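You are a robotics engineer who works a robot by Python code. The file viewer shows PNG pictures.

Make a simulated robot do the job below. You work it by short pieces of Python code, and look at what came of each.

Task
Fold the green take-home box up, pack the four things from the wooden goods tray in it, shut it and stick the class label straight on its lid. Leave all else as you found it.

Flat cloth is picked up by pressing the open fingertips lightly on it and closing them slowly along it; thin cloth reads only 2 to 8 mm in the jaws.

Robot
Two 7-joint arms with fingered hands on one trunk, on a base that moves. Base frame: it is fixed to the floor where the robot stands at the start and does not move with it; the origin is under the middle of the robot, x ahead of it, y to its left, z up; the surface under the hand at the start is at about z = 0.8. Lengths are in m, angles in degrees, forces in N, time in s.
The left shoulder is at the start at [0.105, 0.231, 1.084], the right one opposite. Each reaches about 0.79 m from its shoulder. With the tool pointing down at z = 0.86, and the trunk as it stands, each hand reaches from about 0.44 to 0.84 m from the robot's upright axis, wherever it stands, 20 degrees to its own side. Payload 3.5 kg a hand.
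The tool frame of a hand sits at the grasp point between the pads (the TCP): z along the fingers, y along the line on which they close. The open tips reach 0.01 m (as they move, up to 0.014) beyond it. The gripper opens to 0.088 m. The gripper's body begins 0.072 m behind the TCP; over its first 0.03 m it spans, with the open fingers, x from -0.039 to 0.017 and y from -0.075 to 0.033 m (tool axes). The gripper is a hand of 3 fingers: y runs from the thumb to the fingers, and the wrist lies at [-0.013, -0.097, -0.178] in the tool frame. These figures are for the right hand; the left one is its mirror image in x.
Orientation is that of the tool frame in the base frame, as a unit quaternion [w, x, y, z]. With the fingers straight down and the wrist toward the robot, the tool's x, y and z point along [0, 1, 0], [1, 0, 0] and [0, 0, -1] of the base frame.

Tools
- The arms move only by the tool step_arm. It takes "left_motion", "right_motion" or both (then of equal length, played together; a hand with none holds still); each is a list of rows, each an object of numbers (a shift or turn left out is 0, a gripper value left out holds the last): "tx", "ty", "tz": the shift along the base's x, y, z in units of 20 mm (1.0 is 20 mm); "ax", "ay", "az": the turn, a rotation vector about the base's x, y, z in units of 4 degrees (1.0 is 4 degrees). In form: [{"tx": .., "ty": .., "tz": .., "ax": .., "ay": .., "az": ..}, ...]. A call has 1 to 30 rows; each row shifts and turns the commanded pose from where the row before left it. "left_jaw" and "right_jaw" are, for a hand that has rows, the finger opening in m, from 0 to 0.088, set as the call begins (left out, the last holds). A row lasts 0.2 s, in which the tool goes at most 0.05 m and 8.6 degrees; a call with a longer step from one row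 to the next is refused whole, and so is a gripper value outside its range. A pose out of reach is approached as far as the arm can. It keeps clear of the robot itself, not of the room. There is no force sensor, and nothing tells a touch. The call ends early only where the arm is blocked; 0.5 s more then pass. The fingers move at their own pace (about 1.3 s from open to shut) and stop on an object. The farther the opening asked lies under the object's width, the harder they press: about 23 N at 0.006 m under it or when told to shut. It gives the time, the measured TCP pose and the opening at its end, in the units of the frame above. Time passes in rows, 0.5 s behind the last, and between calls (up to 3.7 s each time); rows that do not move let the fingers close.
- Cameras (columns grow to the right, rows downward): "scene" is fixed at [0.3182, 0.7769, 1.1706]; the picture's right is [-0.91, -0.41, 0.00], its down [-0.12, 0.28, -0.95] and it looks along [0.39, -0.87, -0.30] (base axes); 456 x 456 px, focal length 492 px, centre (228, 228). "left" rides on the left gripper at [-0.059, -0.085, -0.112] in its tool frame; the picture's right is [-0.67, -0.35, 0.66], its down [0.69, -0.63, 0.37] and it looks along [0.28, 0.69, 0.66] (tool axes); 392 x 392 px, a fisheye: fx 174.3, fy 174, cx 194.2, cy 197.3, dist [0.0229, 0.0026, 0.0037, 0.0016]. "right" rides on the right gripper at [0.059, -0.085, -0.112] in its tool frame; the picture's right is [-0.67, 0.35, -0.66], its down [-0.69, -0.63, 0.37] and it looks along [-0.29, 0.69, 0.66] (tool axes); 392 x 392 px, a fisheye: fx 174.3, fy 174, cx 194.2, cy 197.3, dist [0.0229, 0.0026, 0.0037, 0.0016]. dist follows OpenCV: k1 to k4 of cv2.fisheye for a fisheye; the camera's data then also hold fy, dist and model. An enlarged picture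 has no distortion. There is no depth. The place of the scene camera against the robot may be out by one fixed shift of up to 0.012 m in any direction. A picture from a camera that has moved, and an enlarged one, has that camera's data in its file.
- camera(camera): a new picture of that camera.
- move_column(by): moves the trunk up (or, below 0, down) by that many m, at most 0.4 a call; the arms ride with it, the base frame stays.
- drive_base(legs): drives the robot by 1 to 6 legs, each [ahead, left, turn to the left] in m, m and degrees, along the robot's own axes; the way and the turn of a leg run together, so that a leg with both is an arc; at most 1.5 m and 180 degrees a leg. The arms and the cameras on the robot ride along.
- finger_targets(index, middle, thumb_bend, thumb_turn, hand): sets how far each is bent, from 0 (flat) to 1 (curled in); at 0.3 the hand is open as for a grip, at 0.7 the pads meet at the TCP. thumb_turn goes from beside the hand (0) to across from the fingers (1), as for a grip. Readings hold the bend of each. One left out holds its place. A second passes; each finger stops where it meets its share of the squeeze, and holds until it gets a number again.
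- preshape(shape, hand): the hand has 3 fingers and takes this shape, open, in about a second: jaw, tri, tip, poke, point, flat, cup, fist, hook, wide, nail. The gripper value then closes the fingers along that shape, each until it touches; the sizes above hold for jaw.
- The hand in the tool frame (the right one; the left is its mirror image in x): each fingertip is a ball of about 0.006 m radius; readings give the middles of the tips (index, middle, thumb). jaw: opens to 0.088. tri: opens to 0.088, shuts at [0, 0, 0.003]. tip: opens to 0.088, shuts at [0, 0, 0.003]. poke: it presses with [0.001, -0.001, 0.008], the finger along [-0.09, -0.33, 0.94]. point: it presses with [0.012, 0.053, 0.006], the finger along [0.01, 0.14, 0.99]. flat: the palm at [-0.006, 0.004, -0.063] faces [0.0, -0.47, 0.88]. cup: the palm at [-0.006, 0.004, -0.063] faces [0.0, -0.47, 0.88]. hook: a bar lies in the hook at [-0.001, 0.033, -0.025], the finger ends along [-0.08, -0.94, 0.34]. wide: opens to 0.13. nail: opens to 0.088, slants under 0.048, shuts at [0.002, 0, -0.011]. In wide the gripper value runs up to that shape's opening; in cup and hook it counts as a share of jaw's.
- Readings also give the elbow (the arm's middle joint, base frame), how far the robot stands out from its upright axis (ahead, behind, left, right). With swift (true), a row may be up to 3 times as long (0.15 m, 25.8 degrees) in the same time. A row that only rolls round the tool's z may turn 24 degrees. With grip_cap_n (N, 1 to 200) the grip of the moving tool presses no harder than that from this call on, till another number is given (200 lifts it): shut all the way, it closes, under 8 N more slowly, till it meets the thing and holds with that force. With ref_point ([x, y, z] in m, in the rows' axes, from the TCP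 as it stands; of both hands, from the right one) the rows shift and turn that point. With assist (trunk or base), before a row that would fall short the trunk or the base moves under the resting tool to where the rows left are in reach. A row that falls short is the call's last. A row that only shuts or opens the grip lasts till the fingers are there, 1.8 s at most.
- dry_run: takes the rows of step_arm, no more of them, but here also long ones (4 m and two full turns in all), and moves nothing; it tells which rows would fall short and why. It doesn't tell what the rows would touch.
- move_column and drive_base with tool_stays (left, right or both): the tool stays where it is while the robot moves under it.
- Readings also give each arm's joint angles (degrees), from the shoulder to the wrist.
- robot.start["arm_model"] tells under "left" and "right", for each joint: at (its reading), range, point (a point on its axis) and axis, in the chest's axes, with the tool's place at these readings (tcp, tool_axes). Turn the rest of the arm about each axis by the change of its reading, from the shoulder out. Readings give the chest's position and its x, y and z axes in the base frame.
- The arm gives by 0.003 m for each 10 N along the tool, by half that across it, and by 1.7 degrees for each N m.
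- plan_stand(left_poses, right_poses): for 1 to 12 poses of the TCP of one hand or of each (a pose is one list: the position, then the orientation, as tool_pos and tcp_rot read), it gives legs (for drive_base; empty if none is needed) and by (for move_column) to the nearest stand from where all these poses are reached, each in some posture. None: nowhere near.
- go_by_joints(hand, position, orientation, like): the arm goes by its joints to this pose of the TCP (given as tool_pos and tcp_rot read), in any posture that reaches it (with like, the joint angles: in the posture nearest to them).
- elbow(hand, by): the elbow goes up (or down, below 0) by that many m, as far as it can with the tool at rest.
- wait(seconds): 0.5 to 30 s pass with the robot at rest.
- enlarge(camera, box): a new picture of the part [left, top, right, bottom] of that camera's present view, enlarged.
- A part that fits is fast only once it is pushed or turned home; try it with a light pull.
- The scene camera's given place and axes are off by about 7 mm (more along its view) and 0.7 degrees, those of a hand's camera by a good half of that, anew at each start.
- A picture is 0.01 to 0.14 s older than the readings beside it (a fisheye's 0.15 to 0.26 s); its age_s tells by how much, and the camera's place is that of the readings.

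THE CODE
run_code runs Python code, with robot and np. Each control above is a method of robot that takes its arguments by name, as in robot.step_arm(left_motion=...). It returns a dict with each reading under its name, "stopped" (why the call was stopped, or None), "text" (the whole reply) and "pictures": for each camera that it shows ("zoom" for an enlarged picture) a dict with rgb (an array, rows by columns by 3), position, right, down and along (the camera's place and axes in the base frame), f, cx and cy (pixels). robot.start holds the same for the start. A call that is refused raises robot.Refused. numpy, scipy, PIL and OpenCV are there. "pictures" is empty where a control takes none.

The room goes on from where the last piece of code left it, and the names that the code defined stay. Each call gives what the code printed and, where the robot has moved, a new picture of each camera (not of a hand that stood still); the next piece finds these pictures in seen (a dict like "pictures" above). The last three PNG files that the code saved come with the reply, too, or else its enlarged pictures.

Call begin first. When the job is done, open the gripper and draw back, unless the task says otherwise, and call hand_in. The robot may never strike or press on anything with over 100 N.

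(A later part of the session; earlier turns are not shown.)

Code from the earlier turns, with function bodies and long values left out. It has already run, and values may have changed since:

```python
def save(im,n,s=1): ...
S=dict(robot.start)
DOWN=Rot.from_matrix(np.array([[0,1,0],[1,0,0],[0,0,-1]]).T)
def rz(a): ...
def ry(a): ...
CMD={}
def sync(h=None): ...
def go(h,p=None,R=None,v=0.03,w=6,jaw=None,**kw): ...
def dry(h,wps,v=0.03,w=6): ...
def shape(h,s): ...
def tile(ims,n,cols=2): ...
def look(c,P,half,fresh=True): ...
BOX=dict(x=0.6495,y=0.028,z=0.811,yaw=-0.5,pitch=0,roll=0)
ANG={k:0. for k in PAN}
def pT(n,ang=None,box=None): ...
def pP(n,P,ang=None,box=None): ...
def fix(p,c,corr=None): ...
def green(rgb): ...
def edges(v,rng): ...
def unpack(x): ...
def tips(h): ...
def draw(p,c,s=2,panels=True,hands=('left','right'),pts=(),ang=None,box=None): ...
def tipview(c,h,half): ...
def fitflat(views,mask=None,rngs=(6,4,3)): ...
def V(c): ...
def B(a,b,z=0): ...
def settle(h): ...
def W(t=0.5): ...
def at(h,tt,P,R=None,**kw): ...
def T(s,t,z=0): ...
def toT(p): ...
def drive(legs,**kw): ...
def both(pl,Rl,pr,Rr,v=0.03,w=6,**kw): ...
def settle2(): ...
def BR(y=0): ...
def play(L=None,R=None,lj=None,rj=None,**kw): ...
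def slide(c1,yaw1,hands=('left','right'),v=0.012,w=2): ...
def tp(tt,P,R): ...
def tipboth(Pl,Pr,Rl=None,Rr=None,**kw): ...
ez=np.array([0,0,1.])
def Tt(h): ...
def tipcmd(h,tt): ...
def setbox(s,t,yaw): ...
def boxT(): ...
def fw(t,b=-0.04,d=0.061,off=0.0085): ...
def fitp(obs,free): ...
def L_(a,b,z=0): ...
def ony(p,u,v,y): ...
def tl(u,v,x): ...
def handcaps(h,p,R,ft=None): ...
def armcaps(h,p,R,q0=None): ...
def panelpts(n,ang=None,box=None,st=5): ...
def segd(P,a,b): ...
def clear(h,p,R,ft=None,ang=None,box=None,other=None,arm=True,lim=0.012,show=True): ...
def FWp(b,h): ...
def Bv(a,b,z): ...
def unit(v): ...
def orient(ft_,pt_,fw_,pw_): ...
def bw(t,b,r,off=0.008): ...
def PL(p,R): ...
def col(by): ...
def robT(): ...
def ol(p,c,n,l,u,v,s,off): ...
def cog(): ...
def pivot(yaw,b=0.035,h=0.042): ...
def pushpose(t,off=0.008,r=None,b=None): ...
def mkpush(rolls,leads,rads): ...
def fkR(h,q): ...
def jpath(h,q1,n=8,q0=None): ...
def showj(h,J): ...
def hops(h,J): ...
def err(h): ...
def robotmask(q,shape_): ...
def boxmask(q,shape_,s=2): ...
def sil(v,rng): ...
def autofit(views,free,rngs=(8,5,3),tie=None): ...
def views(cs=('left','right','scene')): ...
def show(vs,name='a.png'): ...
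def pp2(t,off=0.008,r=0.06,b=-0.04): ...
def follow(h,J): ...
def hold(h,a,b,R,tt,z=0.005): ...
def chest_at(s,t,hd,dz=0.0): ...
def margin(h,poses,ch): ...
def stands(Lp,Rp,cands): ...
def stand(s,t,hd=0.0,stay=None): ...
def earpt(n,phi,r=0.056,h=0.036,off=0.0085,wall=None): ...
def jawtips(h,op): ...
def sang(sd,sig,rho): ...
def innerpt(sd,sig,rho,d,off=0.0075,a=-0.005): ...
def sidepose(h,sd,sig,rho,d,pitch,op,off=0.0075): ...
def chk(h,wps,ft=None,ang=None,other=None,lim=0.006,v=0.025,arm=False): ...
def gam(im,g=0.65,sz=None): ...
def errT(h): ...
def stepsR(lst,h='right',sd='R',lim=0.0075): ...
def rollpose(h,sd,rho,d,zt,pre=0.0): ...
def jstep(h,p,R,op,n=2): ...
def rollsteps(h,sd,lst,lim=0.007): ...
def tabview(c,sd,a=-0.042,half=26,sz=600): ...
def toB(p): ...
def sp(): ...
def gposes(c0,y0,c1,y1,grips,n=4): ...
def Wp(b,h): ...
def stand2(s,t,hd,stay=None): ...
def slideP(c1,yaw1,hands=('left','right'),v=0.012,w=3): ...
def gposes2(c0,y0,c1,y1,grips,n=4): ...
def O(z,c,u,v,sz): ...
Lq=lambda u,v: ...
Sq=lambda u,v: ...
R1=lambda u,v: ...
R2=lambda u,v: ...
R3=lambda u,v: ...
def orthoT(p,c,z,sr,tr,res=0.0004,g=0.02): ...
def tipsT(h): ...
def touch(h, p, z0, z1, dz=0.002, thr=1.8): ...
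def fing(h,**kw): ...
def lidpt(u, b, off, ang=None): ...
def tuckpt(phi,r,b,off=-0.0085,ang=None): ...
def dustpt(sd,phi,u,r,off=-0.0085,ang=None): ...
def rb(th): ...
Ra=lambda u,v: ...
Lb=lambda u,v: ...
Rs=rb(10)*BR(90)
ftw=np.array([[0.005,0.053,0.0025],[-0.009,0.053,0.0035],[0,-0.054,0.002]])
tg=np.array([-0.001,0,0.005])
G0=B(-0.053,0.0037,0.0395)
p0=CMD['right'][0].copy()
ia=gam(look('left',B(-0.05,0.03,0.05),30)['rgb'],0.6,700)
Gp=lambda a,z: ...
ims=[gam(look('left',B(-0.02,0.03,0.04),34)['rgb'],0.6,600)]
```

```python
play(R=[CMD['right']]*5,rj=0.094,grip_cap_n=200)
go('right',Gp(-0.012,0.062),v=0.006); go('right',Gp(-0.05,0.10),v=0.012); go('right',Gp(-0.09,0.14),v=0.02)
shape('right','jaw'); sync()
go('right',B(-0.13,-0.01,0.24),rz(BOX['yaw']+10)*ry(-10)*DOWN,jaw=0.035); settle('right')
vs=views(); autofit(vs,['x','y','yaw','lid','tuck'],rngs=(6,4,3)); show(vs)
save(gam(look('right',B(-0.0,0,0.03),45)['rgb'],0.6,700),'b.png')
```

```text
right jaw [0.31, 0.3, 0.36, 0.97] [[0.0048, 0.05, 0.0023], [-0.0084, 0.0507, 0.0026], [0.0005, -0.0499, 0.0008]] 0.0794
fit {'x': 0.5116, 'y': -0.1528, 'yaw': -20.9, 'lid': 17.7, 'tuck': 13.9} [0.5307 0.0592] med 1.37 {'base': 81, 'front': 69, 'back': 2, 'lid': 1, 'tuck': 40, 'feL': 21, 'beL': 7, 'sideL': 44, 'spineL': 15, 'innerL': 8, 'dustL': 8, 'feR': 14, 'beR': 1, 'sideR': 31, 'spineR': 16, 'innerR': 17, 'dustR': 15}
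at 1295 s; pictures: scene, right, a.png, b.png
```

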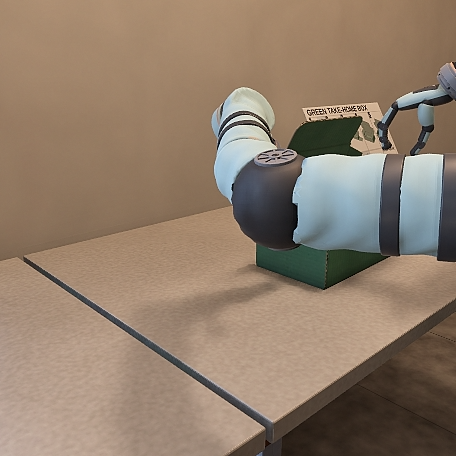

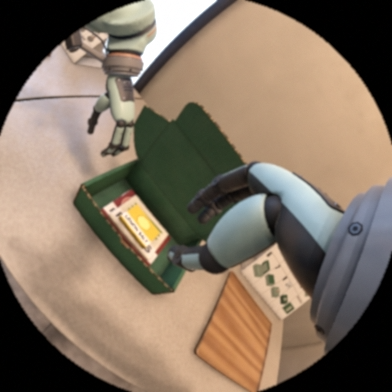

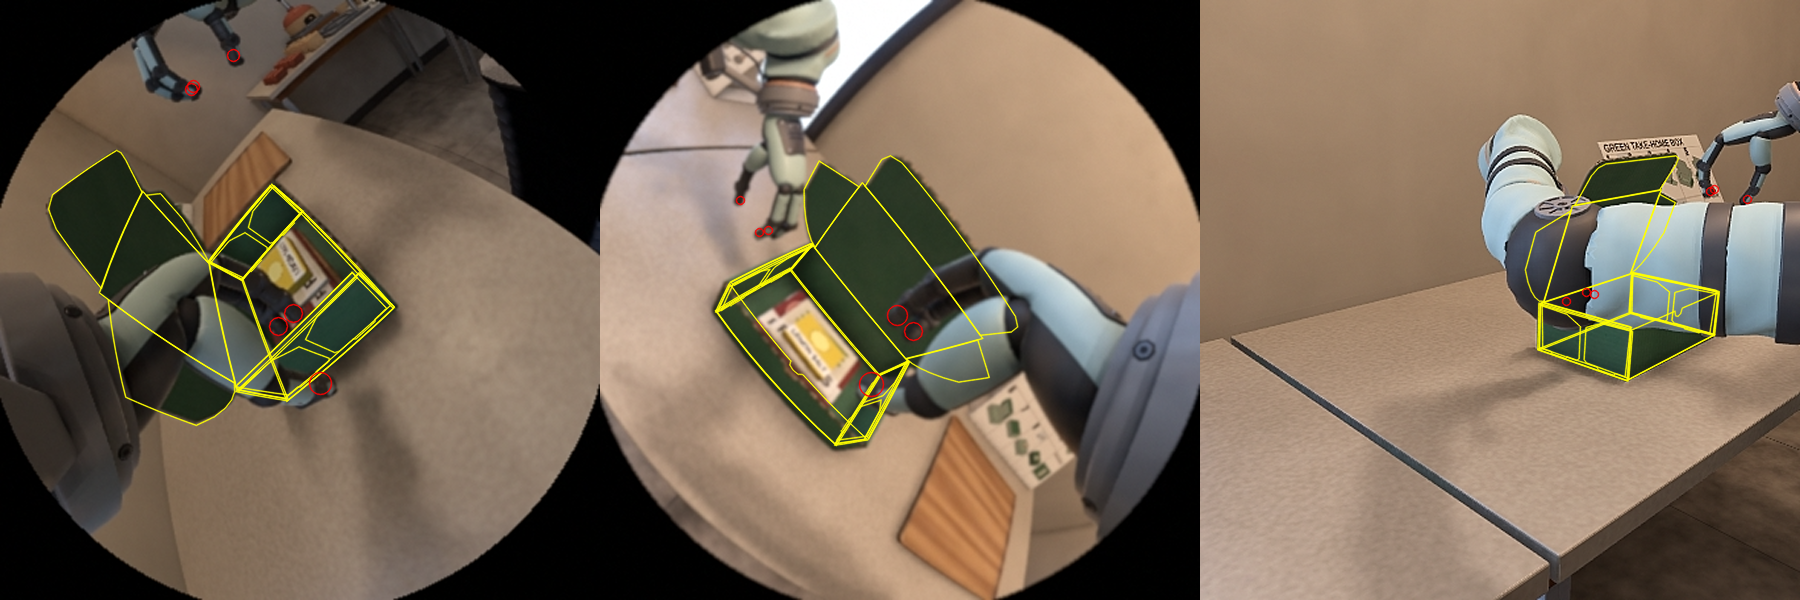

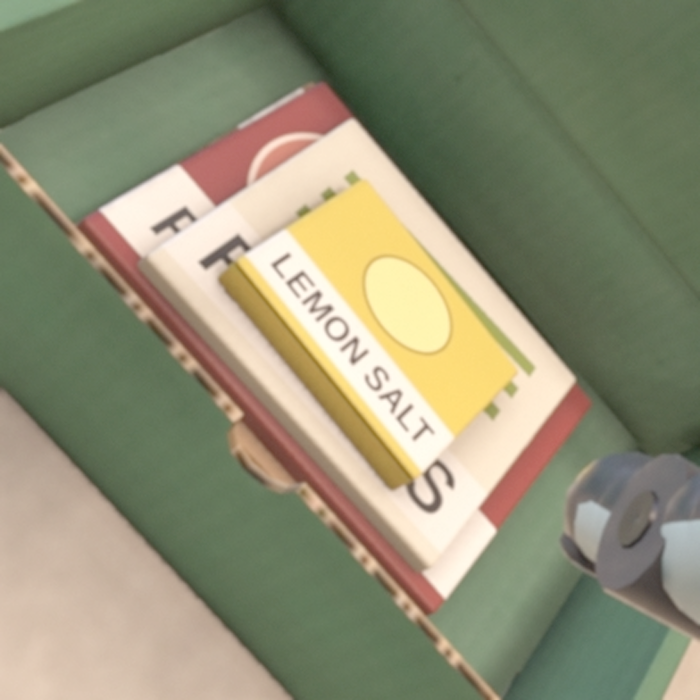

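```python
ANG.update(lid=17.3,tuck=15.5)
TS=[(17.3,15.5,-36),(12,30,-48),(7,45,-58),(5,60,-68),(5,75,-78),(5,90,-86),(5,101,-88)]
tc=np.array([0,0,0.005])
def tuckpose(l_,phi,pitch,r=0.054,b=-0.01,dy=0):
    R=rz(BOX['yaw'])*ry(pitch)*DOWN
    return tp(tc,tuckpt(phi,r,b,0,dict(ANG,lid=l_)),R),R
PLh=B(-0.04,0.1184,0.052); RLh=BR(-90)
CL_=handcaps('left',PLh,RLh,jawtips('left',0.008))+armcaps('left',PLh,RLh)[0]
for k in TS:
    A=dict(ANG,lid=k[0],tuck=k[1]); print(k,end=' '); clear('right',*tuckpose(*k),jawtips('right',0.003),A,other=CL_,lim=0.012)
clear('left',PLh,RLh,jawtips('left',0.008),lim=0.02)
w0=tuckpose(*TS[0]); pre=(w0[0]-0.04*w0[1].apply([0,0,1]),w0[1])
dry('right',[pre]+[tuckpose(*k) for k in TS])
```

```text
(17.3, 15.5, -36) right ik 0.00 [100, 55, -64, 112, 58, -96, 109] [(-2, 'idx2', 'tuck'), (-2, 'mid2', 'tuck'), (0, 'th2', 'tuck')]
(12, 30, -48) right ik 0.00 [97, 55, -68, 116, 40, -95, 116] [(-2, 'idx2', 'tuck'), (-2, 'mid2', 'tuck'), (0, 'th2', 'tuck')]
(7, 45, -58) right ik 0.00 [96, 55, -74, 116, 25, -95, 124] [(-2, 'idx2', 'tuck'), (-2, 'mid2', 'tuck'), (0, 'th2', 'tuck')]
(5, 60, -68) right ik 0.00 [96, 54, -82, 115, 12, -100, 134] [(-2, 'idx2', 'tuck'), (-2, 'mid2', 'tuck'), (0, 'th2', 'tuck')]
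(5, 75, -78) right ik 0.00 [93, 51, -88, 112, 0, -107, 144] [(-2, 'idx2', 'tuck'), (-2, 'mid2', 'tuck'), (0, 'th2', 'tuck')]
(5, 90, -86) right ik 0.00 [94, 47, -96, 107, -4, -116, 155] [(-2, 'idx2', 'tuck'), (-2, 'mid2', 'tuck'), (0, 'th2', 'tuck')]
(5, 101, -88) right ik 0.00 [94, 46, -98, 104, -5, -118, 159] [(-2, 'idx2', 'tuck'), (-1, 'mid2', 'tuck'), (-1, 'th2', 'tuck')]
left ik 0.00 [83, 42, -57, 76, 123, -79, -21] [(-2, 'th2', 'sideL'), (-1, 'idx2', 'innerL'), (-1, 'mid2', 'innerL'), (0, 'th2', 'feL'), (3, 'idx2', 'feL'), (3, 'mid2', 'feL'), (4, 'th2', 'innerL'), (4, 'th2', 'spineL'), (5, 'idx2', 'sideL')]
every row is in reach
right fingertips at the last pose, as now bent (base frame): [[0.521, -0.162, 1.032], [0.516, -0.175, 1.032], [0.516, -0.166, 0.985]]
at 1295 s; pictures: scene
```

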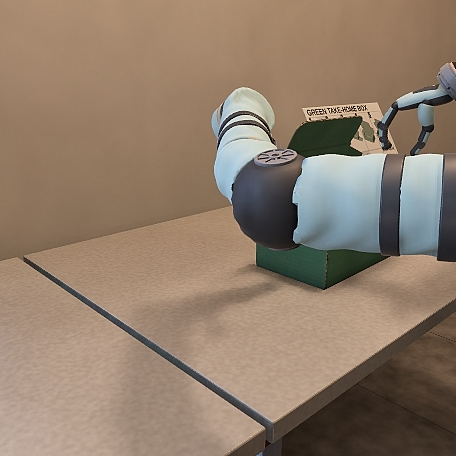

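```python
go('left',PLh+0.06*ez,RLh,jaw=0.035,v=0.015); settle('left'); go('left',PLh,v=0.01)
play(L=[CMD['left']]*5,lj=0.002); go('left',PLh-0.003*ez,v=0.003); print(S['left_opening'],errT('left'))
go('right',pre[0]+0.0*ez,pre[1],v=0.02,jaw=0.03); settle('right')
go('right',*w0,v=0.008)
ia=gam(look('left',tuckpt(15,0.05,0,0),60)['rgb'],0.6,600)
play(R=[CMD['right']]*5,rj=0.0,grip_cap_n=12); print(S['right_opening'],errT('right'),S['right_fingertips'])
tile([ia,gam(look('left',tuckpt(15,0.05,0,0),60)['rgb'],0.6,600),gam(look('scene',tuckpt(15,0.05,0,0),50)['rgb'],0.7,600)],'t.png',3)
```

```text
0.0061 [0.6 1.  2.4]
0.0 [ 1.6  1.1 -2.9] [[0.0059, 0.005, 0.0044], [-0.0091, 0.0038, 0.0024], [0.0004, -0.0065, 0.0017]]
at 1307 s; pictures: scene, right, left, t.png
```

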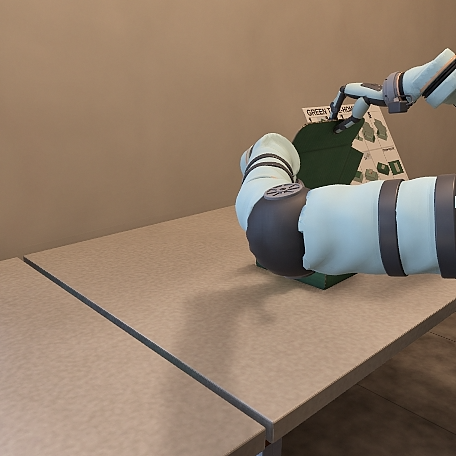

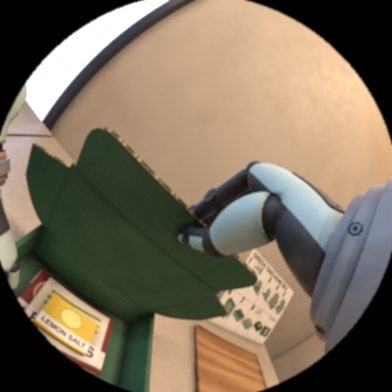

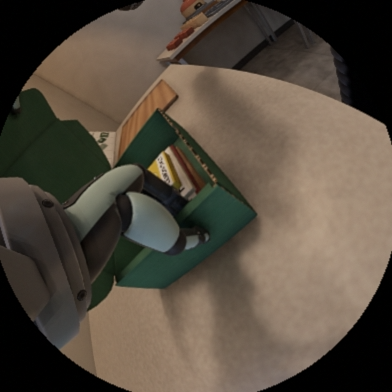

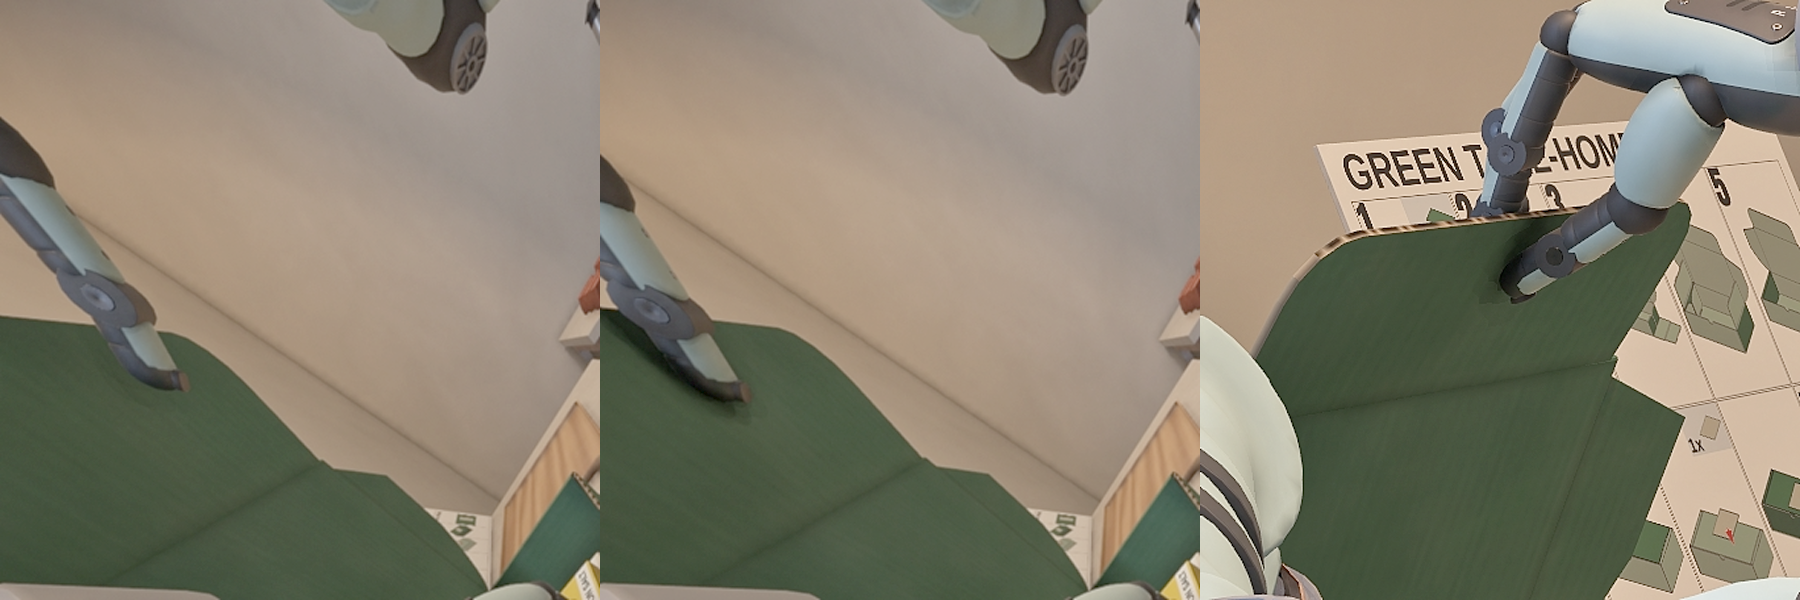

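```python
for k in TS[1:4]:
    go('right',*tuckpose(*k),v=0.005,w=2.5); print(k,errT('right'),errT('left'),S['right_fingertips'])
ANG.update(lid=5,tuck=60); vs=views(); show(vs)
```

```text
(12, 30, -48) [-0.3  0.7 -0.2] [0.6 0.4 3.7] [[0.006, 0.0054, 0.0036], [-0.0088, 0.0043, 0.0033], [-0.0001, -0.0057, 0.0026]]
(7, 45, -58) [0.3 1.6 1.5] [0.5 0.5 3.7] [[0.006, 0.0054, 0.0036], [-0.0088, 0.0043, 0.0033], [0.0008, -0.0047, 0.0017]]
(5, 60, -68) [-1.   2.   3.2] [1.  0.6 3.8] [[0.006, 0.0054, 0.0036], [-0.0084, 0.0062, 0.0033], [0.0008, -0.0047, 0.0017]]
at 1311 s; pictures: scene, right, a.png
```

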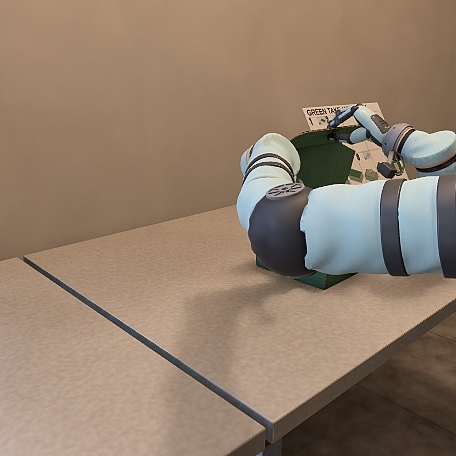

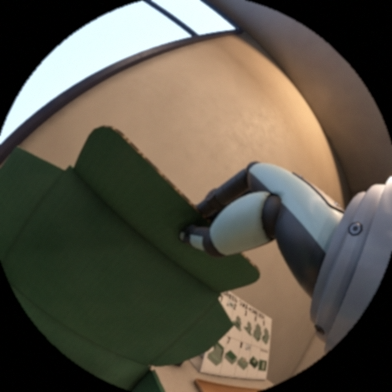

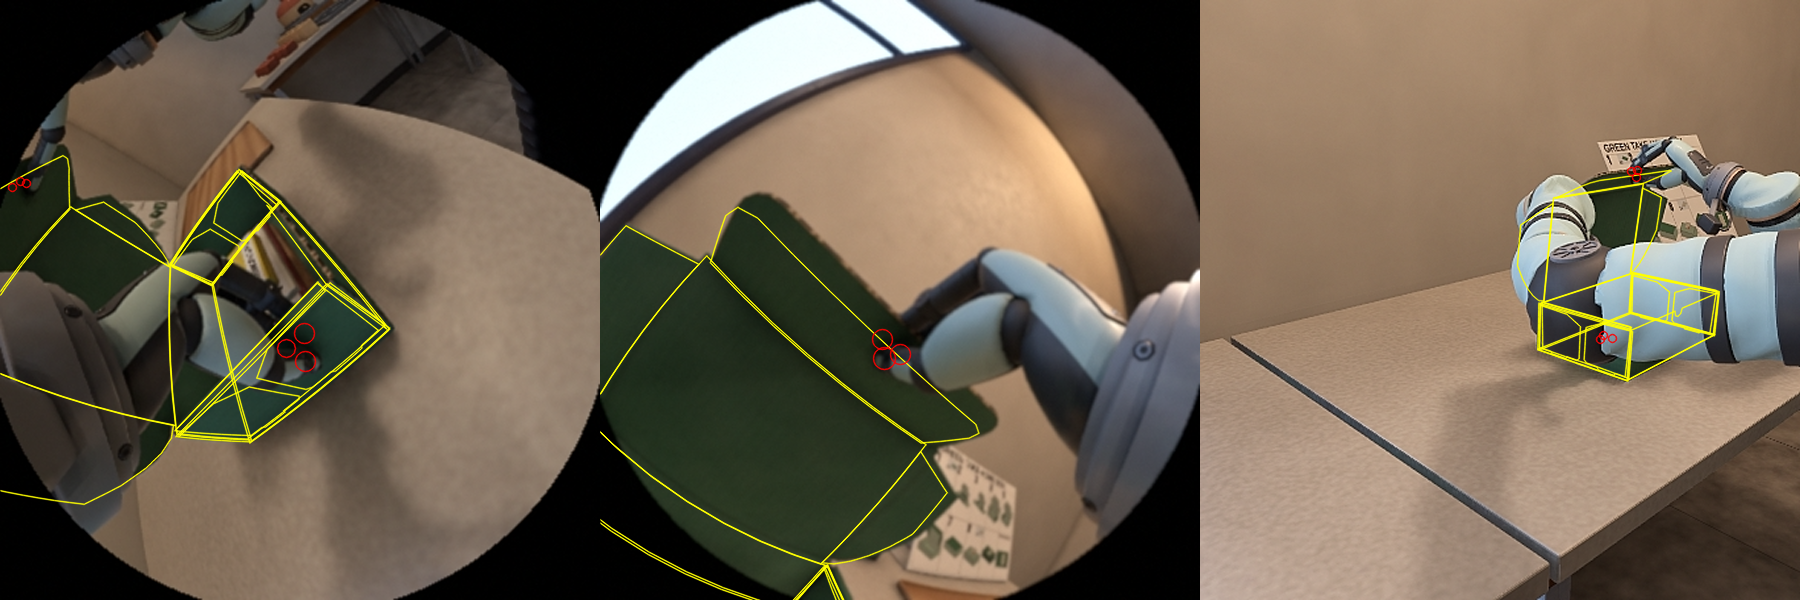

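```python
for k in TS[4:]+[(5,105,-88)]:
    go('right',*tuckpose(*k),v=0.005,w=2.5); print(k,errT('right'),errT('left'),S['right_fingertips'])
ANG.update(lid=5,tuck=100); vs=views(); autofit(vs,['lid','tuck'],rngs=(8,5,3)); show(vs)
```

```text
(5, 75, -78) [-2.4  1.2  2.2] [0.8 0.5 3.8] [[0.0077, 0.0052, 0.0031], [-0.0077, 0.0044, 0.0036], [0.001, -0.0046, 0.0023]]
(5, 90, -86) [-0.7  1.3  1.4] [1.  0.3 3.8] [[0.0086, 0.004, 0.003], [-0.0095, 0.0038, 0.0036], [0.0011, -0.0066, 0.0013]]
(5, 101, -88) [-0.9  2.4  2.2] [0.7 0.9 3.8] [[0.0016, 0.0056, 0.0037], [-0.0099, 0.0063, 0.0026], [0.0002, -0.0075, 0.0022]]
(5, 105, -88) [-1.7  1.9  3.4] [0.9 0.8 3.8] [[0.0025, 0.0062, 0.0035], [-0.0104, 0.0074, 0.0033], [0.001, -0.0063, 0.0021]]
fit {'lid': 8.3, 'tuck': 102.0} [0.5307 0.0592] med 1.15 {'base': 26, 'front': 18, 'back': 2, 'lid': 8, 'tuck': 17, 'feL': 1, 'beL': 14, 'sideL': 25, 'dustL': 6, 'feR': 3, 'sideR': 9, 'spineR': 8, 'innerR': 9, 'dustR': 25}
at 1316 s; pictures: scene, right, a.png
```

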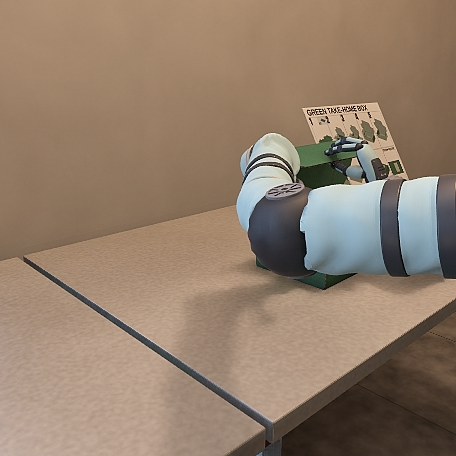

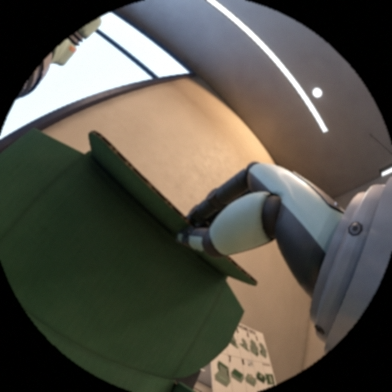

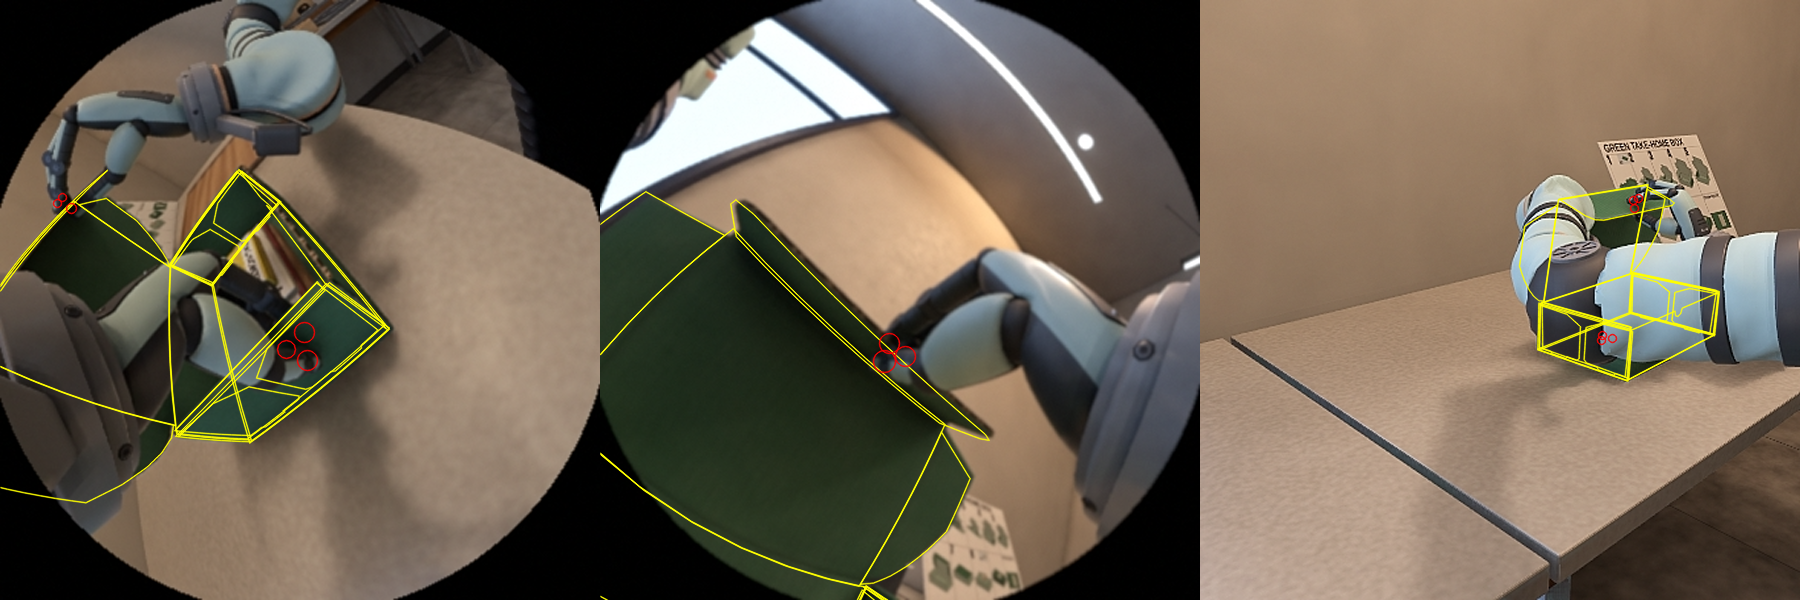

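```python
for k in [(9,88,-86),(13,74,-82),(15,64,-78)]:
    go('right',*tuckpose(*k),v=0.006,w=3)
print(errT('right'))
play(R=[CMD['right']]*5,rj=0.035,grip_cap_n=200)
go('right',CMD['right'][0]-0.05*CMD['right'][1].apply([0,0,1]),v=0.01)
go('right',B(-0.09,-0.19,0.22),rz(BOX['yaw']+30)*ry(-35)*DOWN,v=0.02)
go('left',PLh,v=0.003); play(L=[CMD['left']]*4,lj=0.035); go('left',PLh+0.055*ez,v=0.012); go('left',B(-0.09,0.19,0.16),rz(BOX['yaw']-45)*ry(-20)*DOWN,v=0.02); settle2()
ANG.update(lid=16,tuck=60); vs=views(); autofit(vs,['x','y','yaw','back','lid','tuck','dustL','dustR'],rngs=(8,5,3)); show(vs)
```

```text
[ 0.7  2.5 -1.2]
fit {'x': 0.5123, 'y': -0.1529, 'yaw': -21.5, 'back': 86.7, 'lid': 18.7, 'tuck': 65.4, 'dustL': -6.7, 'dustR': -3.7} [0.5313 0.0594] med 0.82 {'base': 83, 'front': 60, 'back': 11, 'lid': 27, 'tuck': 31, 'feL': 12, 'beL': 13, 'sideL': 40, 'spineL': 16, 'innerL': 21, 'dustL': 8, 'feR': 10, 'beR': 18, 'sideR': 46, 'spineR': 16, 'innerR': 17, 'dustR': 24}
at 1334 s; pictures: scene, right, left, a.png
```

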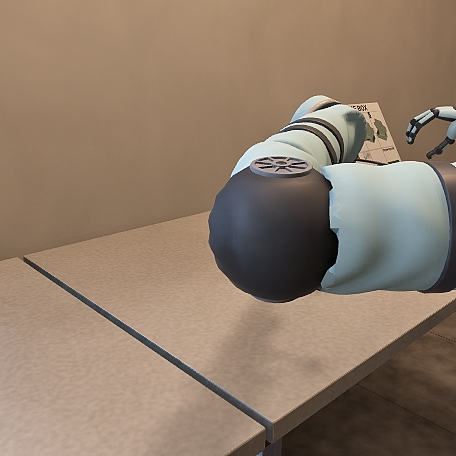

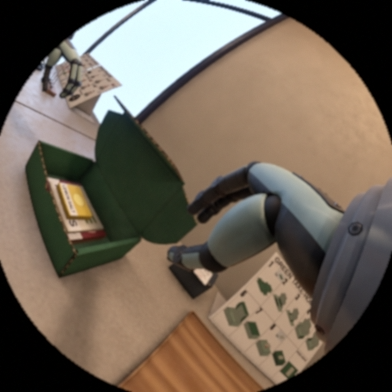

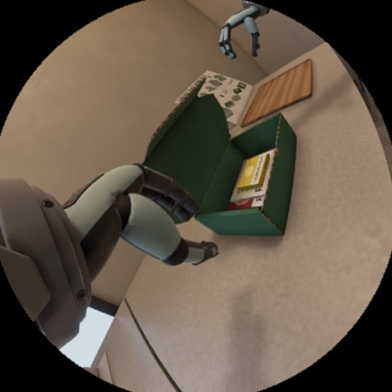

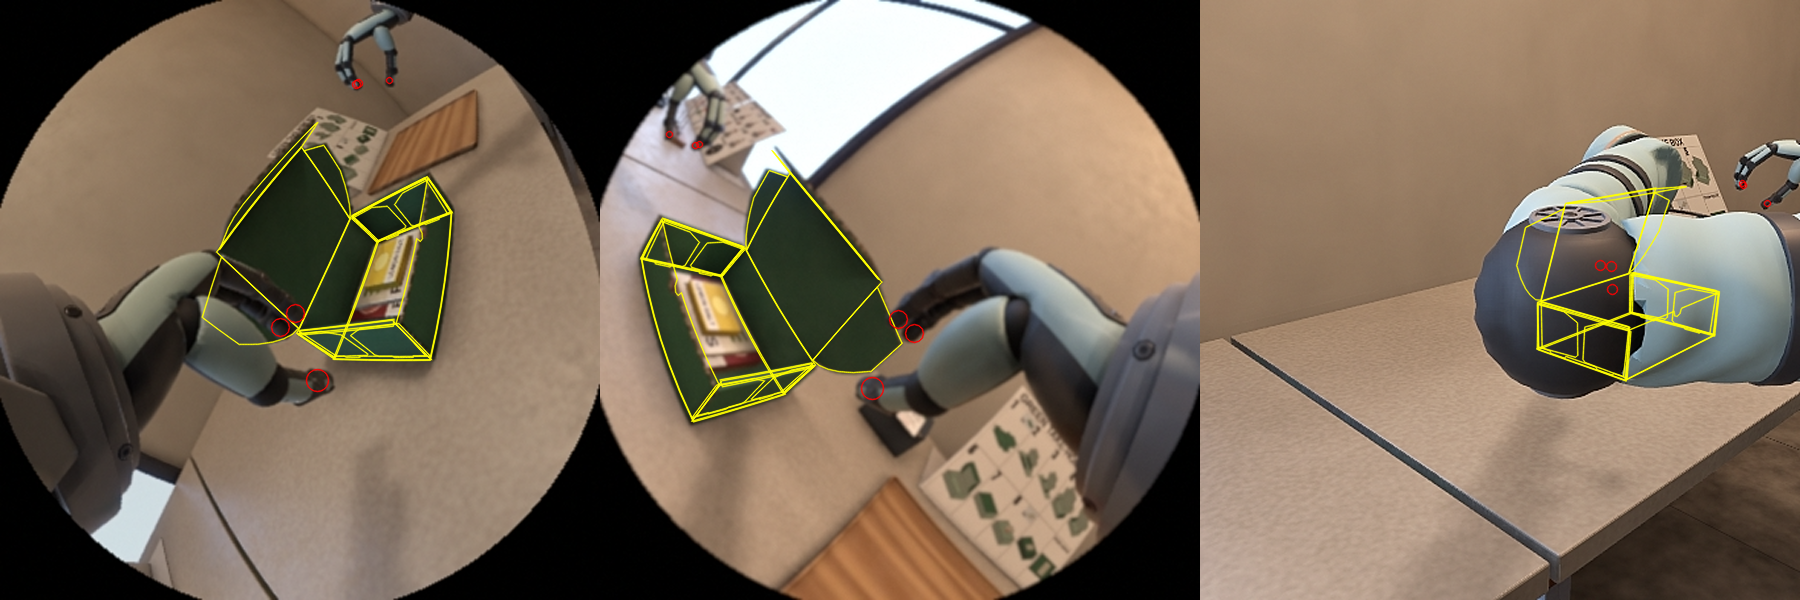

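```python
ANG.update(back=88,lid=17.3,tuck=64,dustL=-3,dustR=-3)
shape('left','point'); shape('right','point'); sync()
stand2(-0.14,0.045,1.5,'both'); W(0.5)
ptL=np.array(S['left_fingertips']); til=ptL[0]; ptR=np.array(S['right_fingertips']); tir=ptR[0]; print(til,tir)
fdir=np.array([0,0.14,0.99])
def dustpose(sd,lid,phi,pitch=-50,yw=20,gap=0.0,u=0.115,beyond=0.013):
    sg=1 if sd=='L' else -1; A=dict(ANG,lid=lid,**{'dust'+sd:phi}); R=rz(BOX['yaw']-sg*yw)*ry(pitch)*DOWN; f=R.apply(fdir)
    E=dustpt(sd,phi,u,0.063,0,A); out=Bv(0,sg,0)
    uu,rr=np.meshgrid(np.linspace(u-0.03,0.124,40),np.linspace(0.03,0.063,34))
    Pn=pP('dust'+sd,np.stack([151.13+uu.ravel()*1000,sg*(111.71+rr.ravel()*1000)],-1),A)
    t0=E+beyond*f
    for x in np.arange(0.03,-0.01,-0.0002):
        tt=t0+x*out
        if segd(Pn,tt+0.0025*f,tt-0.03*f).min()<0.0062+0.0015: break
    return tp(til if sd=='L' else tir,t0+(x+gap)*out,R),R
DS=[(17,-3,0.012),(17,0,0),(16,12,-0.001),(14,25,-0.001),(12,40,-0.001),(11,55,-0.001),(11,70,-0.001),(11,83,-0.001),(11,94,-0.001)]
for l_,phi,g in DS[::2]:
    A=dict(ANG,lid=l_,dustL=phi,dustR=phi); a=dustpose('L',l_,phi,gap=g); b=dustpose('R',l_,phi,gap=g)
    print(phi,np.round(toB(a[0]+a[1].apply(til)),3),end=' '); clear('left',*a,ptL,A,other=handcaps('right',*b,ptR),lim=0.006)
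dry('left',[dustpose('L',l_,phi,gap=g) for l_,phi,g in DS]+[dustpose('L',58,94,-35)]); dry('right',[dustpose('R',l_,phi,gap=g) for l_,phi,g in DS]+[dustpose('R',58,94,-35)])
```

```text
left point [0.27, 0.96, 0.98, 0.6] [[-0.0126, 0.0551, -0.0003], [0.0088, -0.0069, -0.0436], [-0.0149, 0.0289, -0.0231]] 0.0
right point [0.27, 0.98, 0.98, 0.6] [[0.0123, 0.0549, -0.001], [-0.0081, -0.0056, -0.0463], [0.0152, 0.0288, -0.0226]] 0.0
None [-0.1105, 0.0979, -21.5]
robot T (array([-0.14 ,  0.047]), 1.5)
[-0.0127  0.0521  0.0006] [ 0.0119  0.0527 -0.0007]
-3 [0.063 0.191 0.179] left ik 0.00 [46, 43, -15, 96, 37, -32, 29] []
12 [0.049 0.177 0.175] left ik 0.00 [45, 43, -17, 100, 31, -34, 36] [(-2, 'idx2', 'dustL')]
40 [0.03  0.162 0.173] left ik 0.00 [42, 40, -15, 105, 29, -38, 37] [(-2, 'idx2', 'dustL')]
70 [0.014 0.136 0.172] left ik 0.00 [43, 41, -20, 109, 20, -42, 49] [(-3, 'idx2', 'dustL')]
94 [0.011 0.114 0.171] left ik 0.00 [47, 44, -29, 110, 13, -44, 63] [(-2, 'idx2', 'dustL')]
every row is in reach
left fingertips at the last pose, as now bent (base frame): [[0.515, -0.032, 0.875], [0.472, 0.032, 0.881], [0.488, -0.011, 0.879]]
every row is in reach
right fingertips at the last pose, as now bent (base frame): [[0.434, -0.244, 0.875], [0.357, -0.262, 0.881], [0.399, -0.24, 0.878]]
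at 1341 s; pictures: scene, right, left
```

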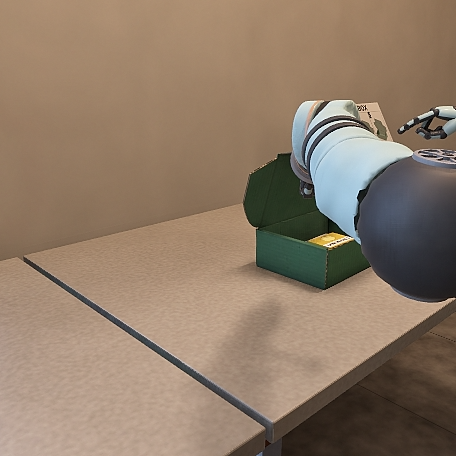

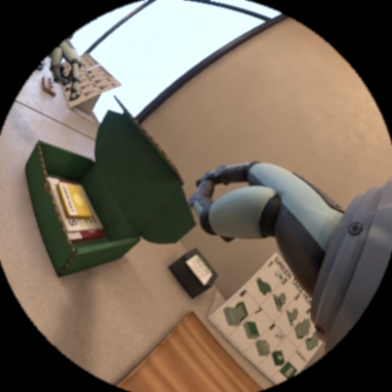

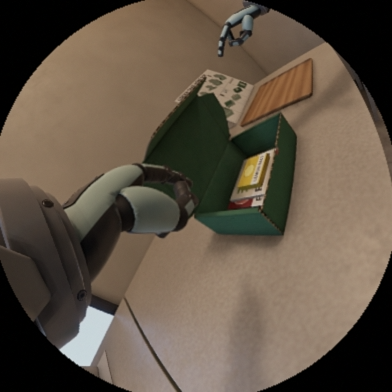

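```python
a=dustpose('L',17,-3,gap=0.012); b=dustpose('R',17,-3,gap=0.012)
both(a[0]+Bv(-0.03,0.02,0),a[1],b[0]+Bv(-0.03,-0.02,0),b[1],v=0.02)
both(a[0],None,b[0],None,v=0.01); settle2()
vs=views(); autofit(vs,['x','y','yaw','lid','tuck','dustL','dustR'],rngs=(6,4,3)); show(vs)
tile([gam(draw(look('left',tips('left')[0],45),'left',1.6),0.6),gam(draw(look('right',tips('right')[0],45),'right',1.6),0.6),gam(draw(look('scene',tips('left')[0],40),'scene',1.6),0.7)],'b.png',3)
```

```text
fit {'x': 0.5105, 'y': -0.1527, 'yaw': -21.7, 'lid': 21.7, 'tuck': 66.3, 'dustL': -19.4, 'dustR': -11.7} [0.5296 0.0589] med 0.87 {'base': 23, 'front': 8, 'back': 17, 'lid': 23, 'tuck': 21, 'beL': 18, 'sideL': 28, 'innerL': 1, 'dustL': 22, 'feR': 8, 'beR': 9, 'sideR': 34, 'spineR': 12, 'innerR': 11, 'dustR': 22}
at 1346 s; pictures: scene, right, left, a.png
```

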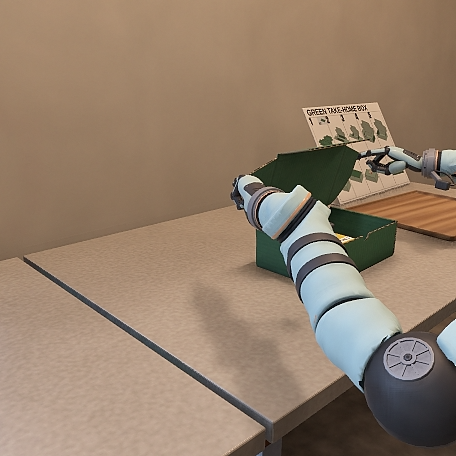

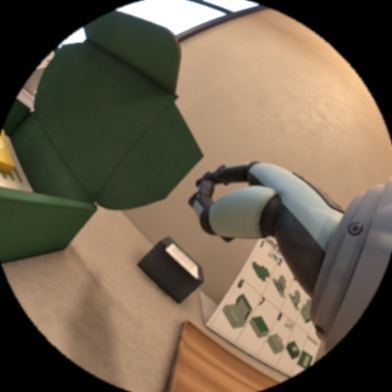

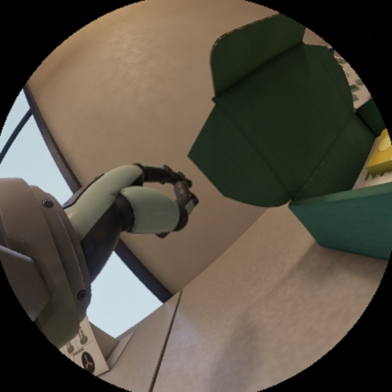

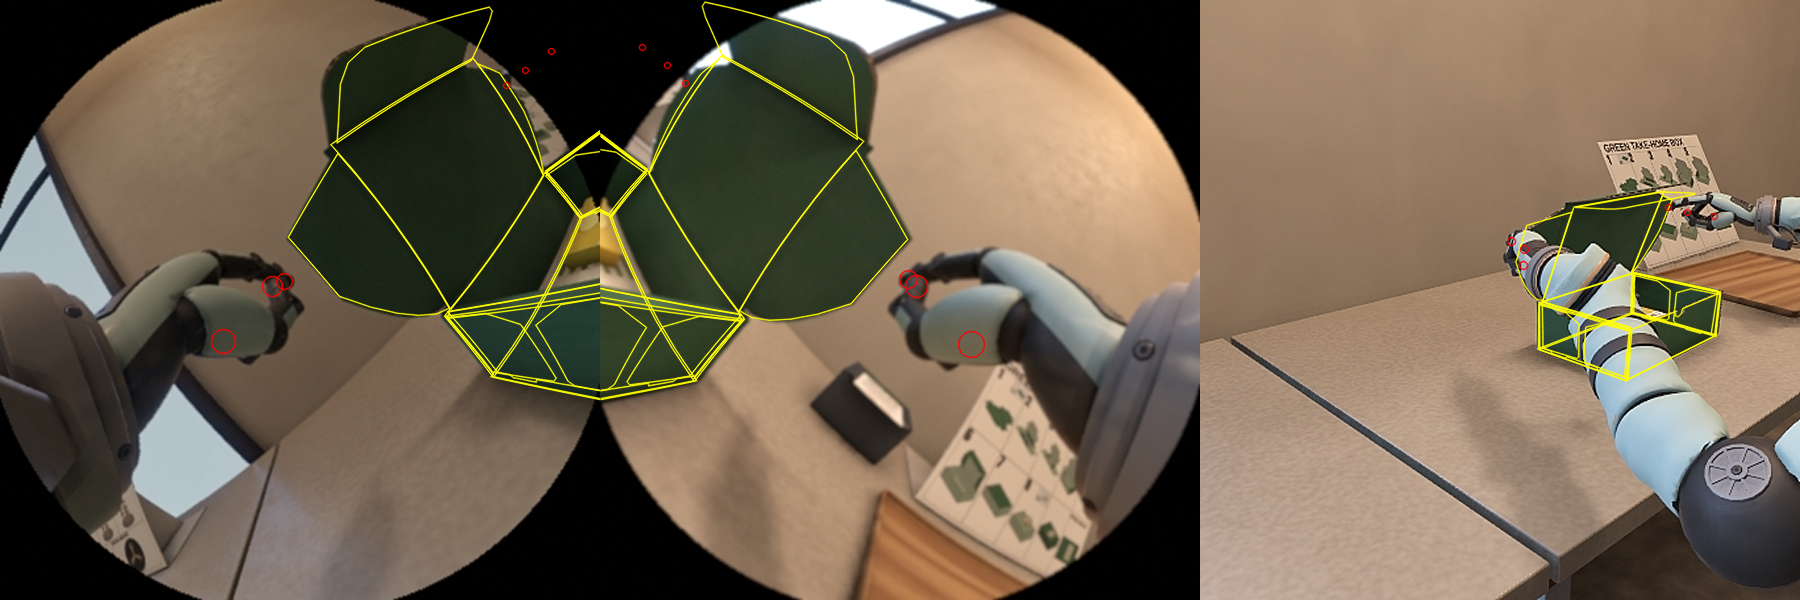

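```python
BOX.update(x=0.5118,y=-0.1529,yaw=-21.5); ANG.update(back=88,lid=16.5,tuck=62,dustL=0,dustR=0)
autofit(vs,['lid','tuck'],rngs=(5,3)); show(vs)
ims=[gam(draw(look('left',dustpt('L',0,0.115,0.05,0),55),'left',1.6),0.6),gam(draw(look('right',dustpt('R',0,0.115,0.05,0),55),'right',1.6),0.6),gam(draw(look('scene',lidpt(0.12,0,0),75),'scene',1.4),0.7)]
tile(ims,'c.png',3)
```

```text
fit {'lid': 18.5, 'tuck': 63.0} [0.5309 0.0592] med 1.13 {'base': 23, 'front': 8, 'back': 17, 'lid': 20, 'tuck': 21, 'beL': 18, 'sideL': 28, 'innerL': 1, 'dustL': 23, 'feR': 8, 'beR': 10, 'sideR': 33, 'spineR': 11, 'innerR': 10, 'dustR': 25}
at 1346 s; pictures: a.png, c.png
```

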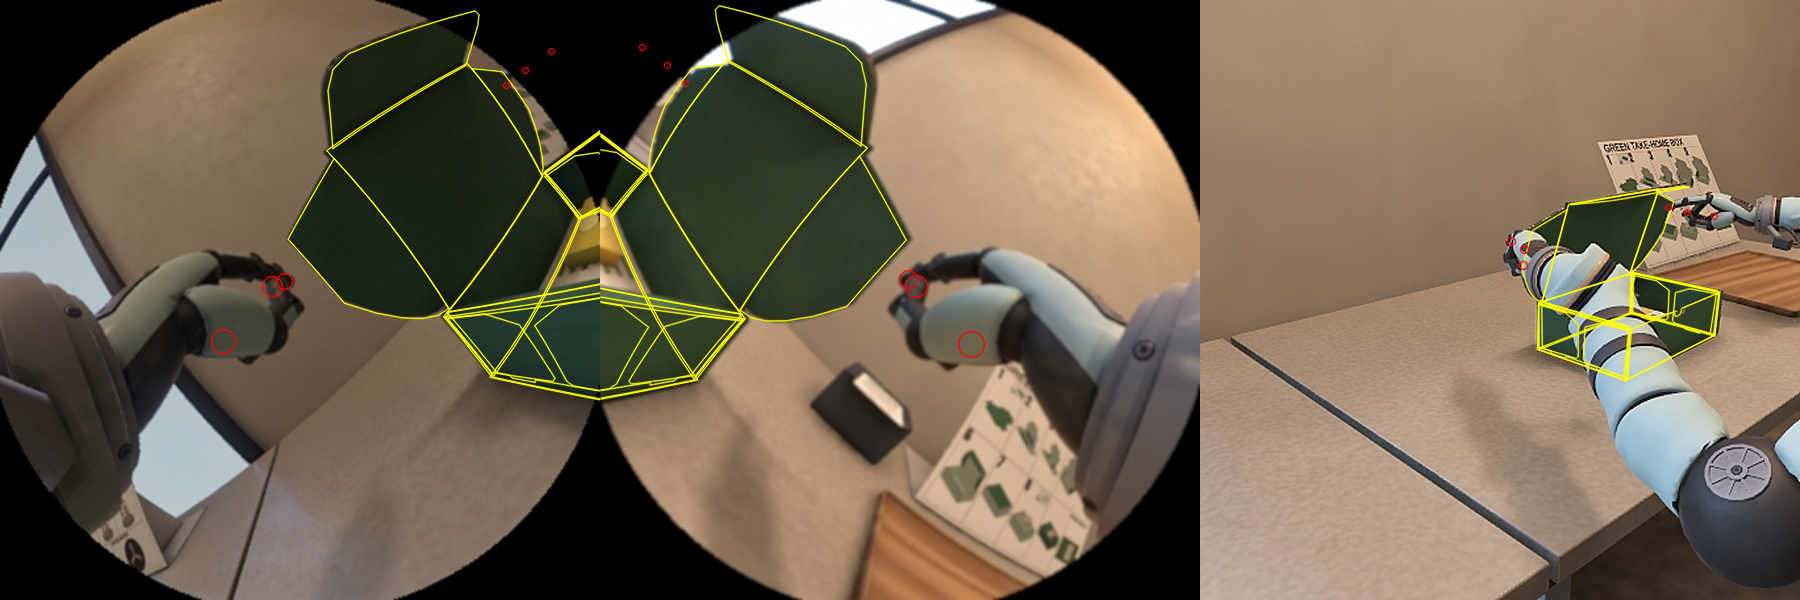

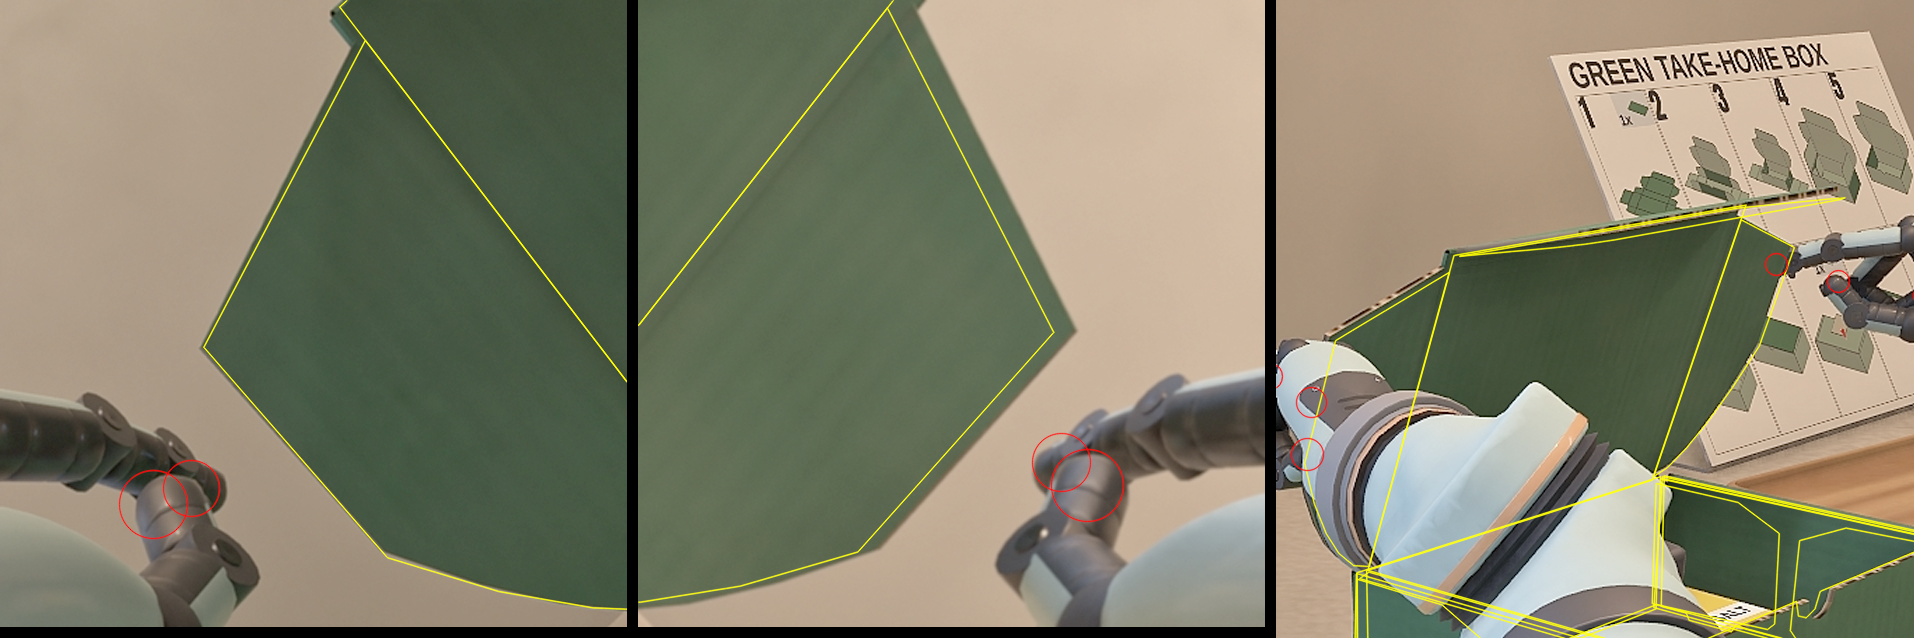

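```python
d=Bv(0,-0.0012,0); BOX['x']+=d[0]; BOX['y']+=d[1]; ANG.update(lid=18,tuck=61)
def dsteps(lst,v=0.004):
    for k in lst:
        a=dustpose('L',k[0],k[1],gap=k[2],**(k[3] if len(k)>3 else {})); b=dustpose('R',k[0],k[1],gap=k[2],**(k[3] if len(k)>3 else {}))
        both(a[0],a[1],b[0],b[1],v=v,w=3); print(k[:2],errT('left'),errT('right'),np.round(np.array([S['left_fingertips'][0],S['right_fingertips'][0]])*1000).tolist())
dsteps([(17,0,0.0,dict(beyond=0.015)),(18,10,-0.001,dict(beyond=0.014)),(17,22,-0.001)])
ANG.update(lid=19,dustL=18,dustR=18); vs=views(); show(vs)
```

```text
(17, 0) [1.4 2.  0.1] [-0.9 -2.5 -0.1] [[-11.0, 51.0, 0.0], [12.0, 53.0, -1.0]]
(18, 10) [0.5 1.9 0.8] [-1.2 -0.  -1.5] [[-11.0, 51.0, 0.0], [11.0, 52.0, -0.0]]
(17, 22) [ 0.1  3.1 -0.2] [-0.4 -3.9 -1.8] [[-9.0, 52.0, 1.0], [10.0, 52.0, -0.0]]
at 1349 s; pictures: scene, right, left, a.png
```

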